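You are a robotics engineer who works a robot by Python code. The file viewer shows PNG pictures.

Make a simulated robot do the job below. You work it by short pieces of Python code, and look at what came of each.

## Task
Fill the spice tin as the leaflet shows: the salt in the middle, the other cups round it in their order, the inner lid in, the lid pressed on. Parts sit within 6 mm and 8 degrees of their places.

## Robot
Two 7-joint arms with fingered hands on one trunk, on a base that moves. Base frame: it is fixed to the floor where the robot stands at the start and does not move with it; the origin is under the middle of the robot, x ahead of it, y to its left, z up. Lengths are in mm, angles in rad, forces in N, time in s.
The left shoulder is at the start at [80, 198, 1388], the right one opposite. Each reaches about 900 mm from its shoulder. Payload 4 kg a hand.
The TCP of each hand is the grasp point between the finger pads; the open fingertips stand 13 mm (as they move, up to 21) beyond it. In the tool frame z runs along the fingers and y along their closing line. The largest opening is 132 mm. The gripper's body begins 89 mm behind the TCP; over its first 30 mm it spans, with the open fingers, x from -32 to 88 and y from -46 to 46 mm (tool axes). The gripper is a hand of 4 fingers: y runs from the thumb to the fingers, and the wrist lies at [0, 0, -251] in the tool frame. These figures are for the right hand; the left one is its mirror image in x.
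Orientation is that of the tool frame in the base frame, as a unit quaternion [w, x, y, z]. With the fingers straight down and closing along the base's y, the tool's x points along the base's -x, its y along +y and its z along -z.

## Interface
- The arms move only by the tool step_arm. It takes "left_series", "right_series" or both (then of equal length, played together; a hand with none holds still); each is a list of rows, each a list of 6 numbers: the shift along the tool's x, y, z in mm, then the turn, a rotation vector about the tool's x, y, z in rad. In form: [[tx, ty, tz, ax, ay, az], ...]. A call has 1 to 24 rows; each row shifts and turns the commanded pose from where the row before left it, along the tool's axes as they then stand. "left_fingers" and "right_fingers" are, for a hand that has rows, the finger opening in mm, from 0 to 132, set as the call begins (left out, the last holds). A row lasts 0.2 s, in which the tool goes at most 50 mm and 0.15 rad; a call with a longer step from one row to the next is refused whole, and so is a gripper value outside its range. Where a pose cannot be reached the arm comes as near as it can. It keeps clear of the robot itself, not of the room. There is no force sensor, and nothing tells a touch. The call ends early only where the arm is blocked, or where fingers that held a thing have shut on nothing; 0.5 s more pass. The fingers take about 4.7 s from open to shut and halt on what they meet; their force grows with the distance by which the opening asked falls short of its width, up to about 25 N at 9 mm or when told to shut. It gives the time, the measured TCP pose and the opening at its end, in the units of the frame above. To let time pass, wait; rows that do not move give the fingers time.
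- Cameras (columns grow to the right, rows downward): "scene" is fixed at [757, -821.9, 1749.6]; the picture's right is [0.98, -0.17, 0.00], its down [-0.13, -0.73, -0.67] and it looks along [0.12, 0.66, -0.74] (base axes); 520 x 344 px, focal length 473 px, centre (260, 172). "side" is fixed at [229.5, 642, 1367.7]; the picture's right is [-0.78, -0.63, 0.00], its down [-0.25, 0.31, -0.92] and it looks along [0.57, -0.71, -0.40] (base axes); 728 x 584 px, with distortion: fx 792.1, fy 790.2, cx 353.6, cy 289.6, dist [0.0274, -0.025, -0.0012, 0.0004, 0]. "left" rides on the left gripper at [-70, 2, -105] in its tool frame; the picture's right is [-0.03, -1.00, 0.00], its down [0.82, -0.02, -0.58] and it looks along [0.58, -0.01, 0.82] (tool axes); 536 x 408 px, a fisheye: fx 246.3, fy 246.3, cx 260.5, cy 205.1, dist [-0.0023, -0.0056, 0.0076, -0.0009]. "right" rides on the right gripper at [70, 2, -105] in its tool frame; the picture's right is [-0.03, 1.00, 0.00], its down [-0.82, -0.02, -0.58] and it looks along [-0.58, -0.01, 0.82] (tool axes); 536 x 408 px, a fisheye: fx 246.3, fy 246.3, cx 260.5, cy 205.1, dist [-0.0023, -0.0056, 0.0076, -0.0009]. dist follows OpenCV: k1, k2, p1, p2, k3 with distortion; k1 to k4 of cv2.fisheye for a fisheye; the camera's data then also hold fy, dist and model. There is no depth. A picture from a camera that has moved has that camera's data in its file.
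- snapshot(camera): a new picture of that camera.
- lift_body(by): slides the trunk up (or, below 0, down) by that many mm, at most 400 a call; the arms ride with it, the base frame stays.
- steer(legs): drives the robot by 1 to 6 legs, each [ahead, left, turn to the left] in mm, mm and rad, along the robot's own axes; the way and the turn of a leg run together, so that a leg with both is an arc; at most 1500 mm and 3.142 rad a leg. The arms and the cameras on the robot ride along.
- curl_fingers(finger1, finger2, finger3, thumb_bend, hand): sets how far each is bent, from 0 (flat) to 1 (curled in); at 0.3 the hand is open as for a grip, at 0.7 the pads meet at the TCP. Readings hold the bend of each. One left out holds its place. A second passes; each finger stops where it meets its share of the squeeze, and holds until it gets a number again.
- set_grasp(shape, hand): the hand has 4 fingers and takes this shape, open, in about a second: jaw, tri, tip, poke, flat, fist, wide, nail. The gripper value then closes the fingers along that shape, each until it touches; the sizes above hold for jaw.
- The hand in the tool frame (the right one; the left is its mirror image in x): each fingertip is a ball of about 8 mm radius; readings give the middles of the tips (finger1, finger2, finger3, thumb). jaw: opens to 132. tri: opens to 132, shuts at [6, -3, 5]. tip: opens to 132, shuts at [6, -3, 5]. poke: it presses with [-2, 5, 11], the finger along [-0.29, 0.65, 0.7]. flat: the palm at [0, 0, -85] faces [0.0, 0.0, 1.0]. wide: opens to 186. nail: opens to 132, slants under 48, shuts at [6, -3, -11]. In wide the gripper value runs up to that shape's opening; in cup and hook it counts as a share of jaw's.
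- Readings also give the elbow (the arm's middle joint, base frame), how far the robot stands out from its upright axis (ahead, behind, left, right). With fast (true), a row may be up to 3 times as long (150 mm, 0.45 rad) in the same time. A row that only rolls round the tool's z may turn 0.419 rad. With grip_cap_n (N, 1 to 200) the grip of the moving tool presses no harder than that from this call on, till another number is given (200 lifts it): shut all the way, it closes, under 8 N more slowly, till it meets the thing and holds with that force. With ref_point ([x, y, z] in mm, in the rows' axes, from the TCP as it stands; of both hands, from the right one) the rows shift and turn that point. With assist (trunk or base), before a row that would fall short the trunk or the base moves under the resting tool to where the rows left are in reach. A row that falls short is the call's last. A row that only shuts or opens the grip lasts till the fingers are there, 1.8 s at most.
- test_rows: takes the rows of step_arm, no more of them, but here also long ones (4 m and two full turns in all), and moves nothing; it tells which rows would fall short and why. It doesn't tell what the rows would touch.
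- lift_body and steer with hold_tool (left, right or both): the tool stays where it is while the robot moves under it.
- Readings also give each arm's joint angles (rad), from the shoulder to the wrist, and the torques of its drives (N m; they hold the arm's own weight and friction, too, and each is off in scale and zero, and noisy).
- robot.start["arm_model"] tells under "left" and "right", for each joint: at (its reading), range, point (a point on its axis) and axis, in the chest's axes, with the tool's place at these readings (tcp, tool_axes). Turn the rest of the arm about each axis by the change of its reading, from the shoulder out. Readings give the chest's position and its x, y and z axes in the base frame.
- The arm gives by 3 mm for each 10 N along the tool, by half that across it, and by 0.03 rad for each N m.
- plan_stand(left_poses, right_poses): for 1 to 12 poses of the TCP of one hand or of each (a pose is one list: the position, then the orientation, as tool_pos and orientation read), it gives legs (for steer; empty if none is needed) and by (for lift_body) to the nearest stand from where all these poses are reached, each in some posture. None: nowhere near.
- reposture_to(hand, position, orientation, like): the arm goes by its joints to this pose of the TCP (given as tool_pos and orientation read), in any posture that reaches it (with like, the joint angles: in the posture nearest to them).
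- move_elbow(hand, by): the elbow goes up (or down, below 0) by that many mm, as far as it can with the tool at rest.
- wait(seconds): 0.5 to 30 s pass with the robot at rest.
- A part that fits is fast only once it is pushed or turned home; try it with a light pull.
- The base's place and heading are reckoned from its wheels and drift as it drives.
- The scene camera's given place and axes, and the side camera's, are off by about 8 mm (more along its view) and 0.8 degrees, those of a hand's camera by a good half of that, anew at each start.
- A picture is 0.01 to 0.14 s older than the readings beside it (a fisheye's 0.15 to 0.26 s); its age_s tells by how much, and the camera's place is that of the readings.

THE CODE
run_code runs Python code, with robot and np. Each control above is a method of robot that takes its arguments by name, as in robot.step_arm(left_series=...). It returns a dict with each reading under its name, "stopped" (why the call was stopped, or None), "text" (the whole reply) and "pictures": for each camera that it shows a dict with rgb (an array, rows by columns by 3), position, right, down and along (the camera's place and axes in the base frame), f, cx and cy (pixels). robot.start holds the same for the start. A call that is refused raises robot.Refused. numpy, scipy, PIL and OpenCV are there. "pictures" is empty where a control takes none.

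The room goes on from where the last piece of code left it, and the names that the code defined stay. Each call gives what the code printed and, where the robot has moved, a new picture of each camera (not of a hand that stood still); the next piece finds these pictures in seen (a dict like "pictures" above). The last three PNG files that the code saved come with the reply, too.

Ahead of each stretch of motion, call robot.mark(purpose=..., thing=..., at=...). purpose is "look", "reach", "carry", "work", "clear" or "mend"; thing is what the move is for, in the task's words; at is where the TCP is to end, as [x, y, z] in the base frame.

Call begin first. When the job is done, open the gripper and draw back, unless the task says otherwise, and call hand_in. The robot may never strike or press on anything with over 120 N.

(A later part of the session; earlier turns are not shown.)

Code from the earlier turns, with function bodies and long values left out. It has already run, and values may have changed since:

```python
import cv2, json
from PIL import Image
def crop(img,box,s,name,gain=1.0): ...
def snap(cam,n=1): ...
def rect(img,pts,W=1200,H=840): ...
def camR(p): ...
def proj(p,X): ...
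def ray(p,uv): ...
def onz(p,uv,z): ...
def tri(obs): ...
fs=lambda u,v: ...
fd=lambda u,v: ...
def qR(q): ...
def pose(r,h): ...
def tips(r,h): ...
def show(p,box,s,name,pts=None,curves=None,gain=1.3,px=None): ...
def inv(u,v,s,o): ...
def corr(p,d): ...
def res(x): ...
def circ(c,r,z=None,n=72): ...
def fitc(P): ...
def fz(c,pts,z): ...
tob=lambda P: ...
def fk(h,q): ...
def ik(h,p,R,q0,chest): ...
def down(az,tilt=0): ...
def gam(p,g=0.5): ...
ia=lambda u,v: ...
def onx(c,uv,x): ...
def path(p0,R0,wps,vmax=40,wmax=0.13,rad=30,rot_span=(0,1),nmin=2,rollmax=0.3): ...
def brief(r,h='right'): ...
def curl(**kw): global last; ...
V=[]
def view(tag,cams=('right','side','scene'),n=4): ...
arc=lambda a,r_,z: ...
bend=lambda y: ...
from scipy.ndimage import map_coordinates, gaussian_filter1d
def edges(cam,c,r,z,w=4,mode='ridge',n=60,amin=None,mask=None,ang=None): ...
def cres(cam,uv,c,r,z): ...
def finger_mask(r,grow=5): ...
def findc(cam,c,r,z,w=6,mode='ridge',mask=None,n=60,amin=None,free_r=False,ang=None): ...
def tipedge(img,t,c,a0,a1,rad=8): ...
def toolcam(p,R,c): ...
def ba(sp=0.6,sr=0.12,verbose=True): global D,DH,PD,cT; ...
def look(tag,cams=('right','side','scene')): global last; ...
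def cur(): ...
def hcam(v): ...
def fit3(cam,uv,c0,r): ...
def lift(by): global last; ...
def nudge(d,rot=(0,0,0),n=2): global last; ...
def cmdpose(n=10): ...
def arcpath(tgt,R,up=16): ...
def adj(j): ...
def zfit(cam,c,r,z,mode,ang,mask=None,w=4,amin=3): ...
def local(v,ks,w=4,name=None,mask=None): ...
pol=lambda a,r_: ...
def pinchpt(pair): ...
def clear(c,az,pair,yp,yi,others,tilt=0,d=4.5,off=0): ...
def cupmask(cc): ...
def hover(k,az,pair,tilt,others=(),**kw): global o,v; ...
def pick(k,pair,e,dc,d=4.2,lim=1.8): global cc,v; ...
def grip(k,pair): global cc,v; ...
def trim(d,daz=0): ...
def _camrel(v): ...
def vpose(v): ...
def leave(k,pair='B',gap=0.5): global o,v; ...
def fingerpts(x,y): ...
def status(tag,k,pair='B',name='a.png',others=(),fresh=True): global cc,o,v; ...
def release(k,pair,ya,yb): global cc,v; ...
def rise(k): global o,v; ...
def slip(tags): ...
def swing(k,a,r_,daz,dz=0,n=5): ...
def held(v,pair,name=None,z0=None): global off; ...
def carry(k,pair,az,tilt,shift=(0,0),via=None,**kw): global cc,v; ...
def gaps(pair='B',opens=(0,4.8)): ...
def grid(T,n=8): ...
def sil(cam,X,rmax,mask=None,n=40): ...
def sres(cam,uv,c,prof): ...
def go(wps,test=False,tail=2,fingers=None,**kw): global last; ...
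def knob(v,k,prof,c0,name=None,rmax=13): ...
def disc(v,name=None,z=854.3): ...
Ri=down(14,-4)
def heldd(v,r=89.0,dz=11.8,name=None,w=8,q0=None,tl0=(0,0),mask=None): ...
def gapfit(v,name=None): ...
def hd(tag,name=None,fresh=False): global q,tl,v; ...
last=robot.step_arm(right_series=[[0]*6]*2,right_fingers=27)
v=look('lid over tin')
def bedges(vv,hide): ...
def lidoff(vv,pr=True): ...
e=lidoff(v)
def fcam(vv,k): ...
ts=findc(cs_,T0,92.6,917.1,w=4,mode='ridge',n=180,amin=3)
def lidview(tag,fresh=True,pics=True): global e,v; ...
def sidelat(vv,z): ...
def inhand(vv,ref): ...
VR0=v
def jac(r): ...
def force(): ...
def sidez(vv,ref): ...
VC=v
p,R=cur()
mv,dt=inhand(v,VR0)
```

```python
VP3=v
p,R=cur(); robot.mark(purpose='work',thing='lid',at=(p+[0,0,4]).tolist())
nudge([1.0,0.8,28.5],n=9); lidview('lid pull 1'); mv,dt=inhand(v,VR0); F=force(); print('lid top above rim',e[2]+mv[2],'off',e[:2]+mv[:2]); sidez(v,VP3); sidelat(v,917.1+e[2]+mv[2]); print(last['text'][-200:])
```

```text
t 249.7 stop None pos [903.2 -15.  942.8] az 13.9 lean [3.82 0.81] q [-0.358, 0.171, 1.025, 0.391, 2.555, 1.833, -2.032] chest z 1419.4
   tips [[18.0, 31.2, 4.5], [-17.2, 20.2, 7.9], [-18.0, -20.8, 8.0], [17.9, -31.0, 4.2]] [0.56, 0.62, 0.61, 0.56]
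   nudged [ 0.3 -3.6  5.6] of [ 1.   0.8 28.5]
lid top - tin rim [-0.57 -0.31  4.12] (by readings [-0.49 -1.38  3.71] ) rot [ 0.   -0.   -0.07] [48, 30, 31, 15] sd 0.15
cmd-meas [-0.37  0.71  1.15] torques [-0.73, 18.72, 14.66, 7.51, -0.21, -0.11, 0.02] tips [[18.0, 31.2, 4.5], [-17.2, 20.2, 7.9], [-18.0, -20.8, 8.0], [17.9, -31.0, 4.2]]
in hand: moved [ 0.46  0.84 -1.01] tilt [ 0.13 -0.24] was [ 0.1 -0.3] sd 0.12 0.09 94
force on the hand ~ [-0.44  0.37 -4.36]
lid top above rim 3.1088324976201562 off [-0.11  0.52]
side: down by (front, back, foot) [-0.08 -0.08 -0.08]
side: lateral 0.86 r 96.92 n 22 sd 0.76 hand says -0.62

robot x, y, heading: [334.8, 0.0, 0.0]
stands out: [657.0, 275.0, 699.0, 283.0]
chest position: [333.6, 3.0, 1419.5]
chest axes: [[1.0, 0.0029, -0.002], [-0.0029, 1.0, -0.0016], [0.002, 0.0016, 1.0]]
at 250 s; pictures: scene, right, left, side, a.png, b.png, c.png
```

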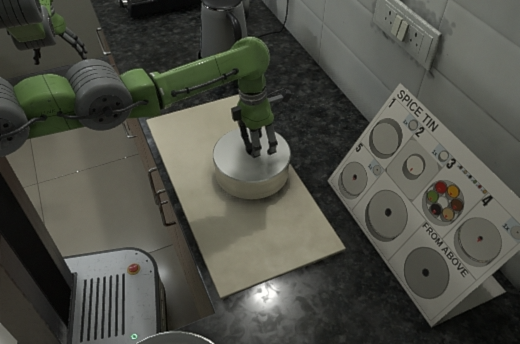

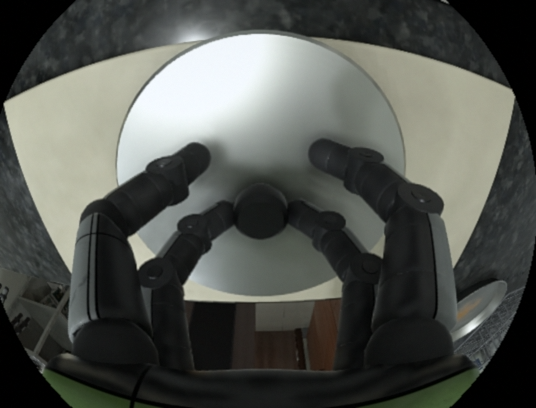

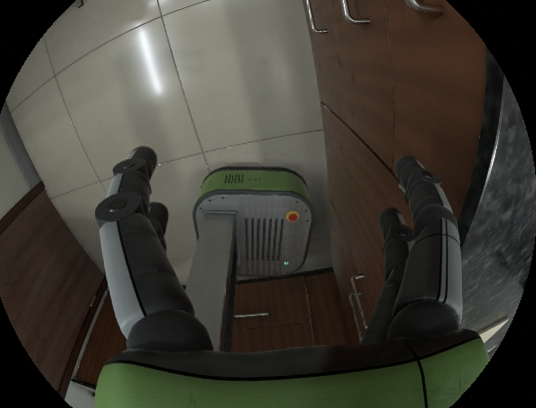

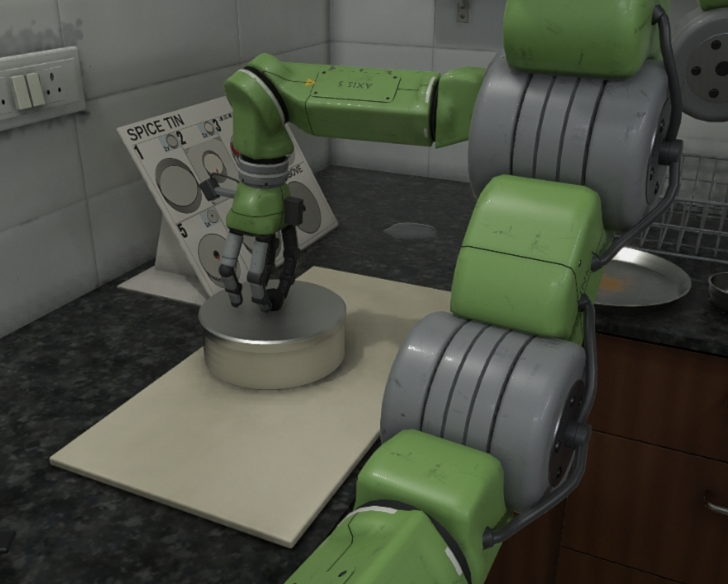

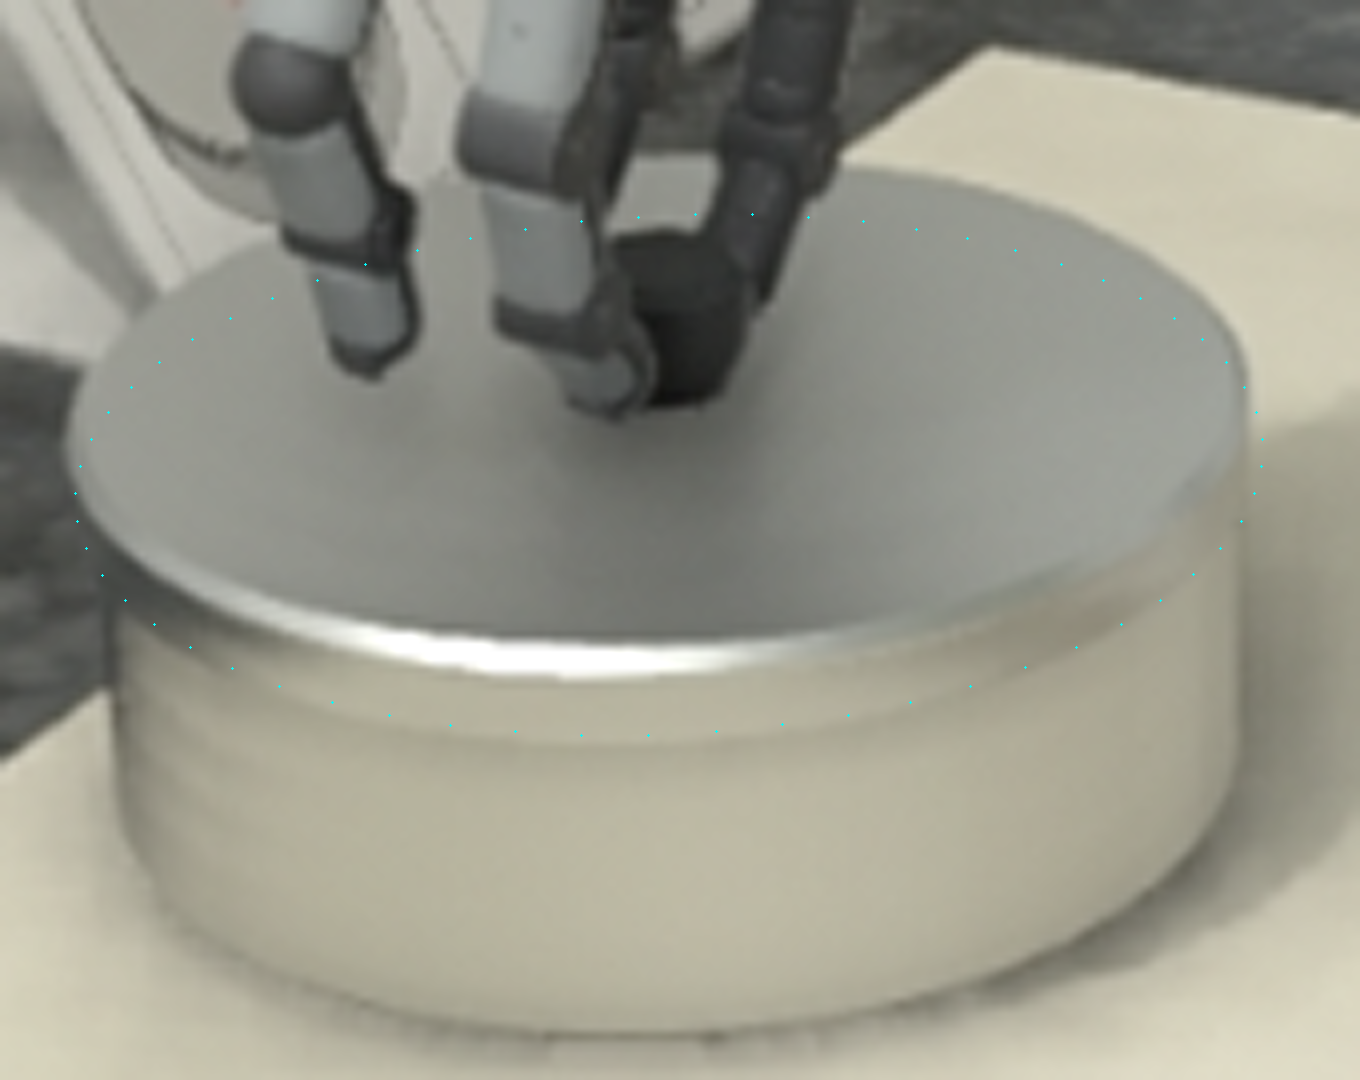

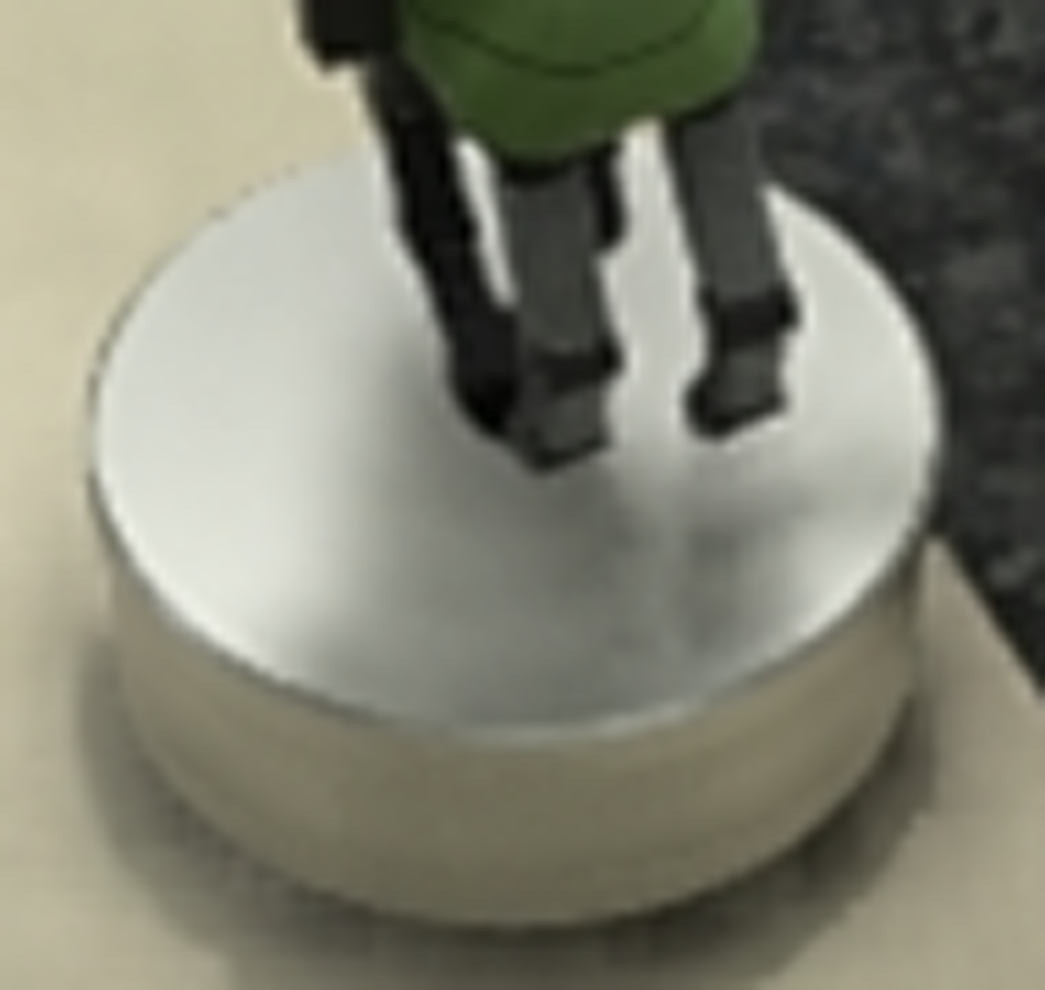

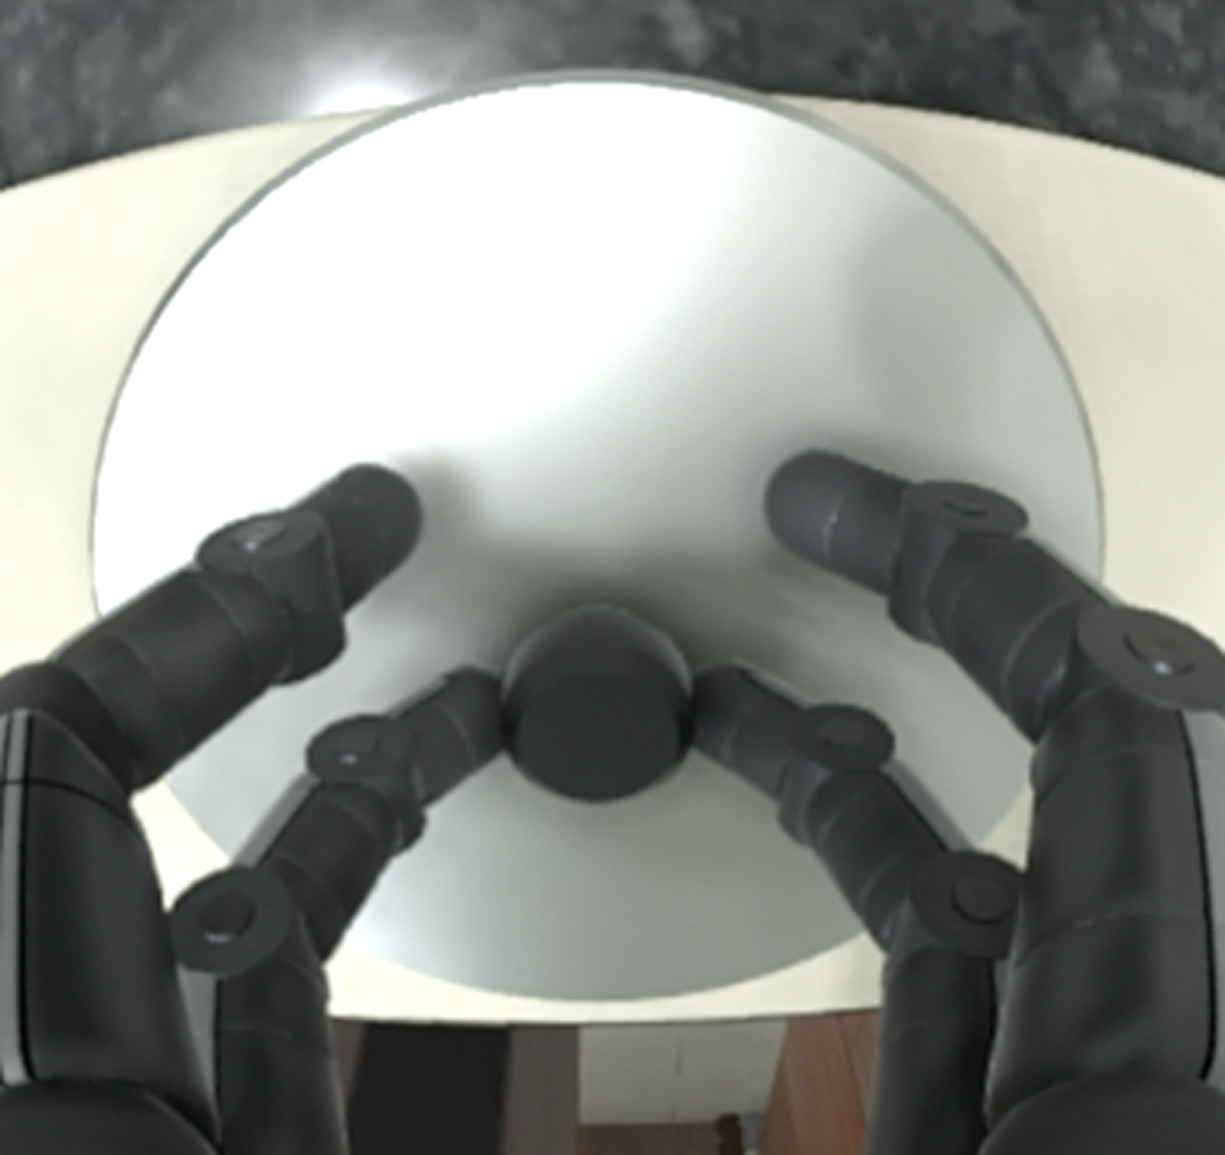

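```python
p,R=cur(); end=np.array([790,-110,1070.])
robot.mark(purpose='clear',thing='lid',at=end.tolist())
wps=[(p+[0,0,55],None),(end,Ri)]; go(wps,test=True)
last=robot.step_arm(right_series=[[0]*6],right_fingers=56); brief(last)
f=last['right_fingertips']; assert f[1][1]-f[2][1]>58
go(wps,fingers=132,vmax=20,tail=1)
v=look('end'); sidez(v,VP3); sidelat(v,920.2)
show(gam(fcam(v,'side'),0.7),(190,260,360,395),8,'a.png',curves=[circ(ts['c'],96.3,920.2-12.3,60)]); show(fcam(v,'scene'),(205,115,300,205),11,'b.png');
st=robot.start['pictures']
Image.fromarray(np.concatenate([cv2.resize(np.asarray(x,np.uint8),None,fx=1.5,fy=1.5) for x in (st['scene']['rgb'],v['scene']['rgb'])],1)).save('c.png')
```

```text
7 every row is in reach
right fingertips at the last pose, as now bent (base frame): [[815.0, -136.0, 1067.0], [778.0, -134.0, 1061.0], [768.0, -94.0, 1061.0], [800.0, -76.0, 1067.0]]
t 251.7 stop None pos [904.1 -14.3 945.2] az 14.0 lean [3.84 0.7 ] q [-0.358, 0.176, 1.025, 0.387, 2.553, 1.838, -2.033] chest z 1418.8
   tips [[17.7, 36.8, 6.1], [-18.1, 36.5, 5.8], [-18.1, -36.8, 4.6], [18.8, -35.0, 5.0]] [0.53, 0.53, 0.53, 0.53]
t 255.5 stop None pos [ 790.1 -110.1 1069.6] az 14.0 lean [3.92 0.94] q [-0.222, -0.534, 1.592, 0.963, 2.121, 2.548, -2.609] chest z 1417.2
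   tips [[18.4, 74.5, 4.6], [-18.4, 74.1, 5.5], [-18.0, -73.9, 4.7], [18.4, -74.1, 4.5]] [0.3, 0.29, 0.3, 0.3]
   rows 15 err [ 0.1 -0.1 -0.4]
side: down by (front, back, foot) [-0.15 -0.15 -0.  ]
side: lateral 0.88 r 96.92 n 22 sd 0.77 hand says -0.62
at 256 s; pictures: scene, right, side, a.png, b.png, c.png
```

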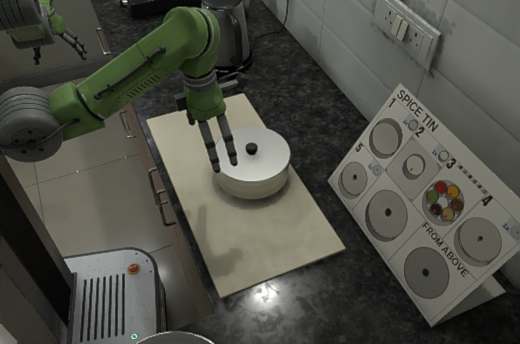

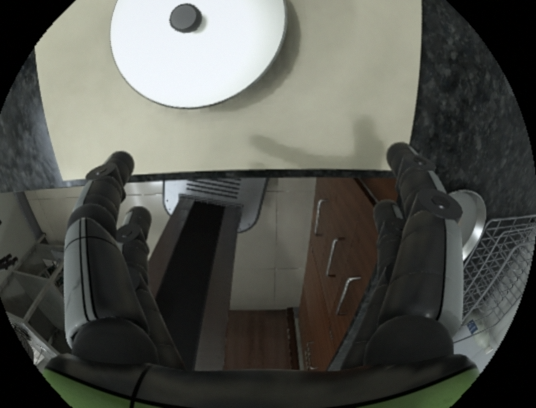

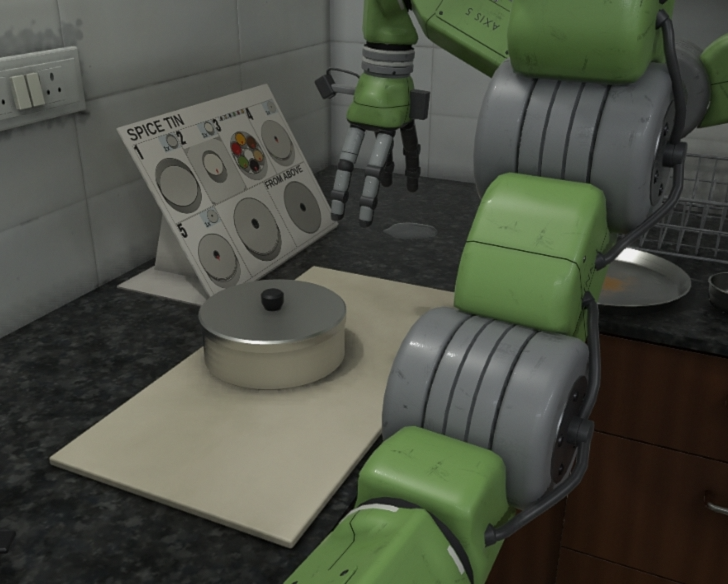

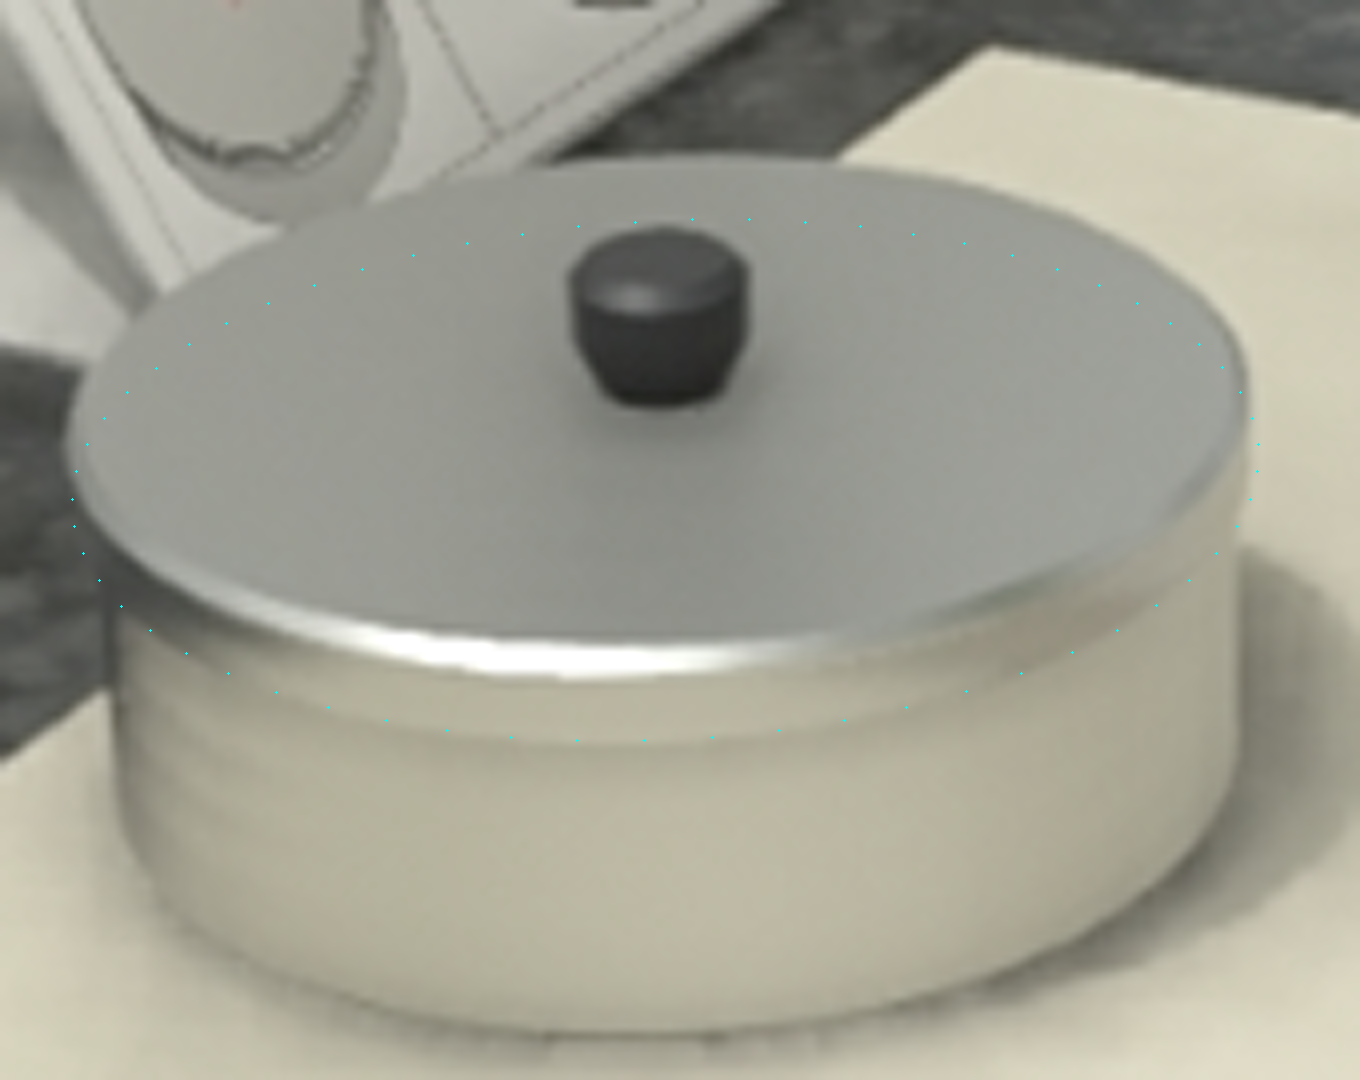

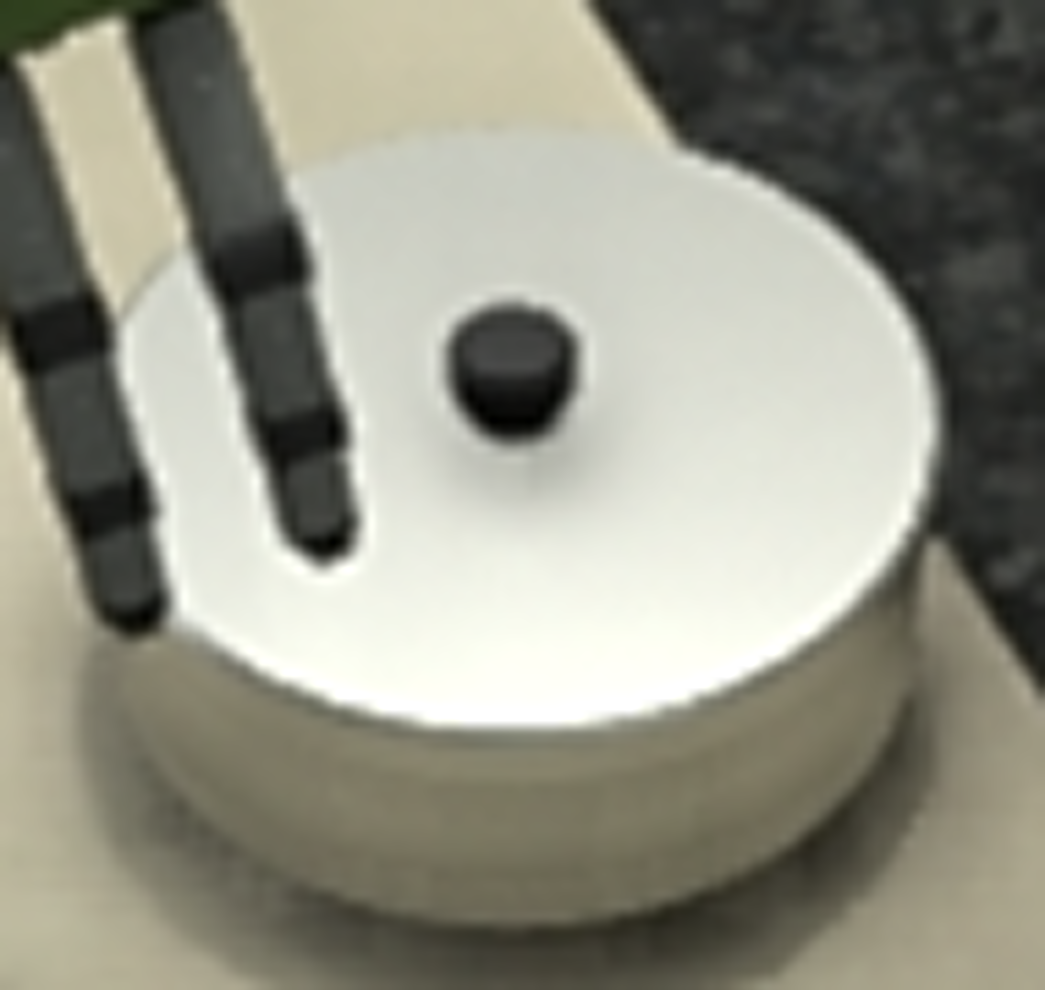

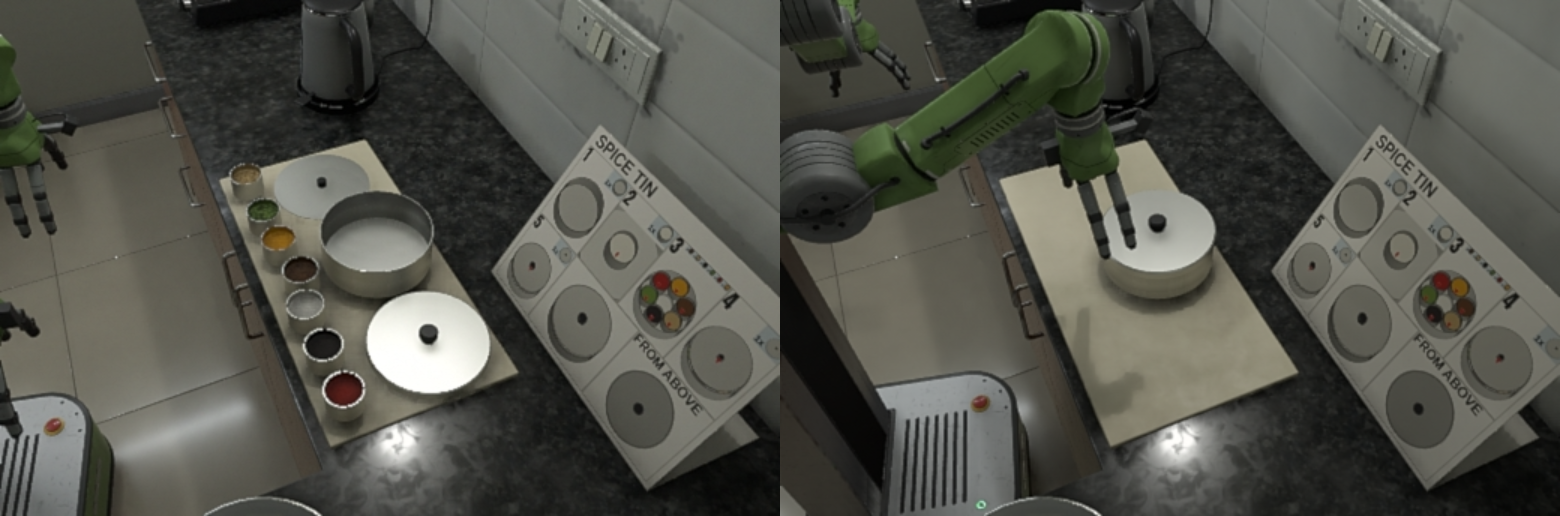

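```python
Image.fromarray(np.concatenate([np.asarray(x,np.uint8) for x in (st['side']['rgb'],v['side']['rgb'])],1)).save('a.png')
print(last['right_grip_width'],last['left_grip_width'])
```

```text
131.5 132.0
at 256 s; pictures: a.png
```

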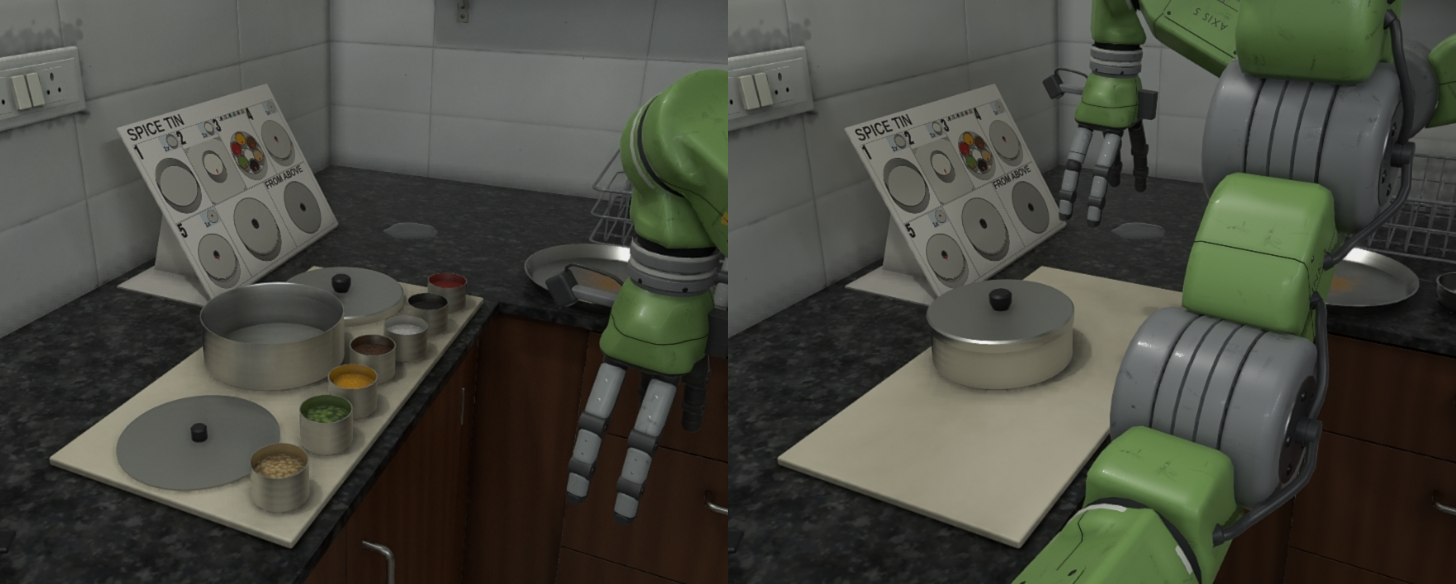

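Request:
hand_in()

```text
Handed in.
```

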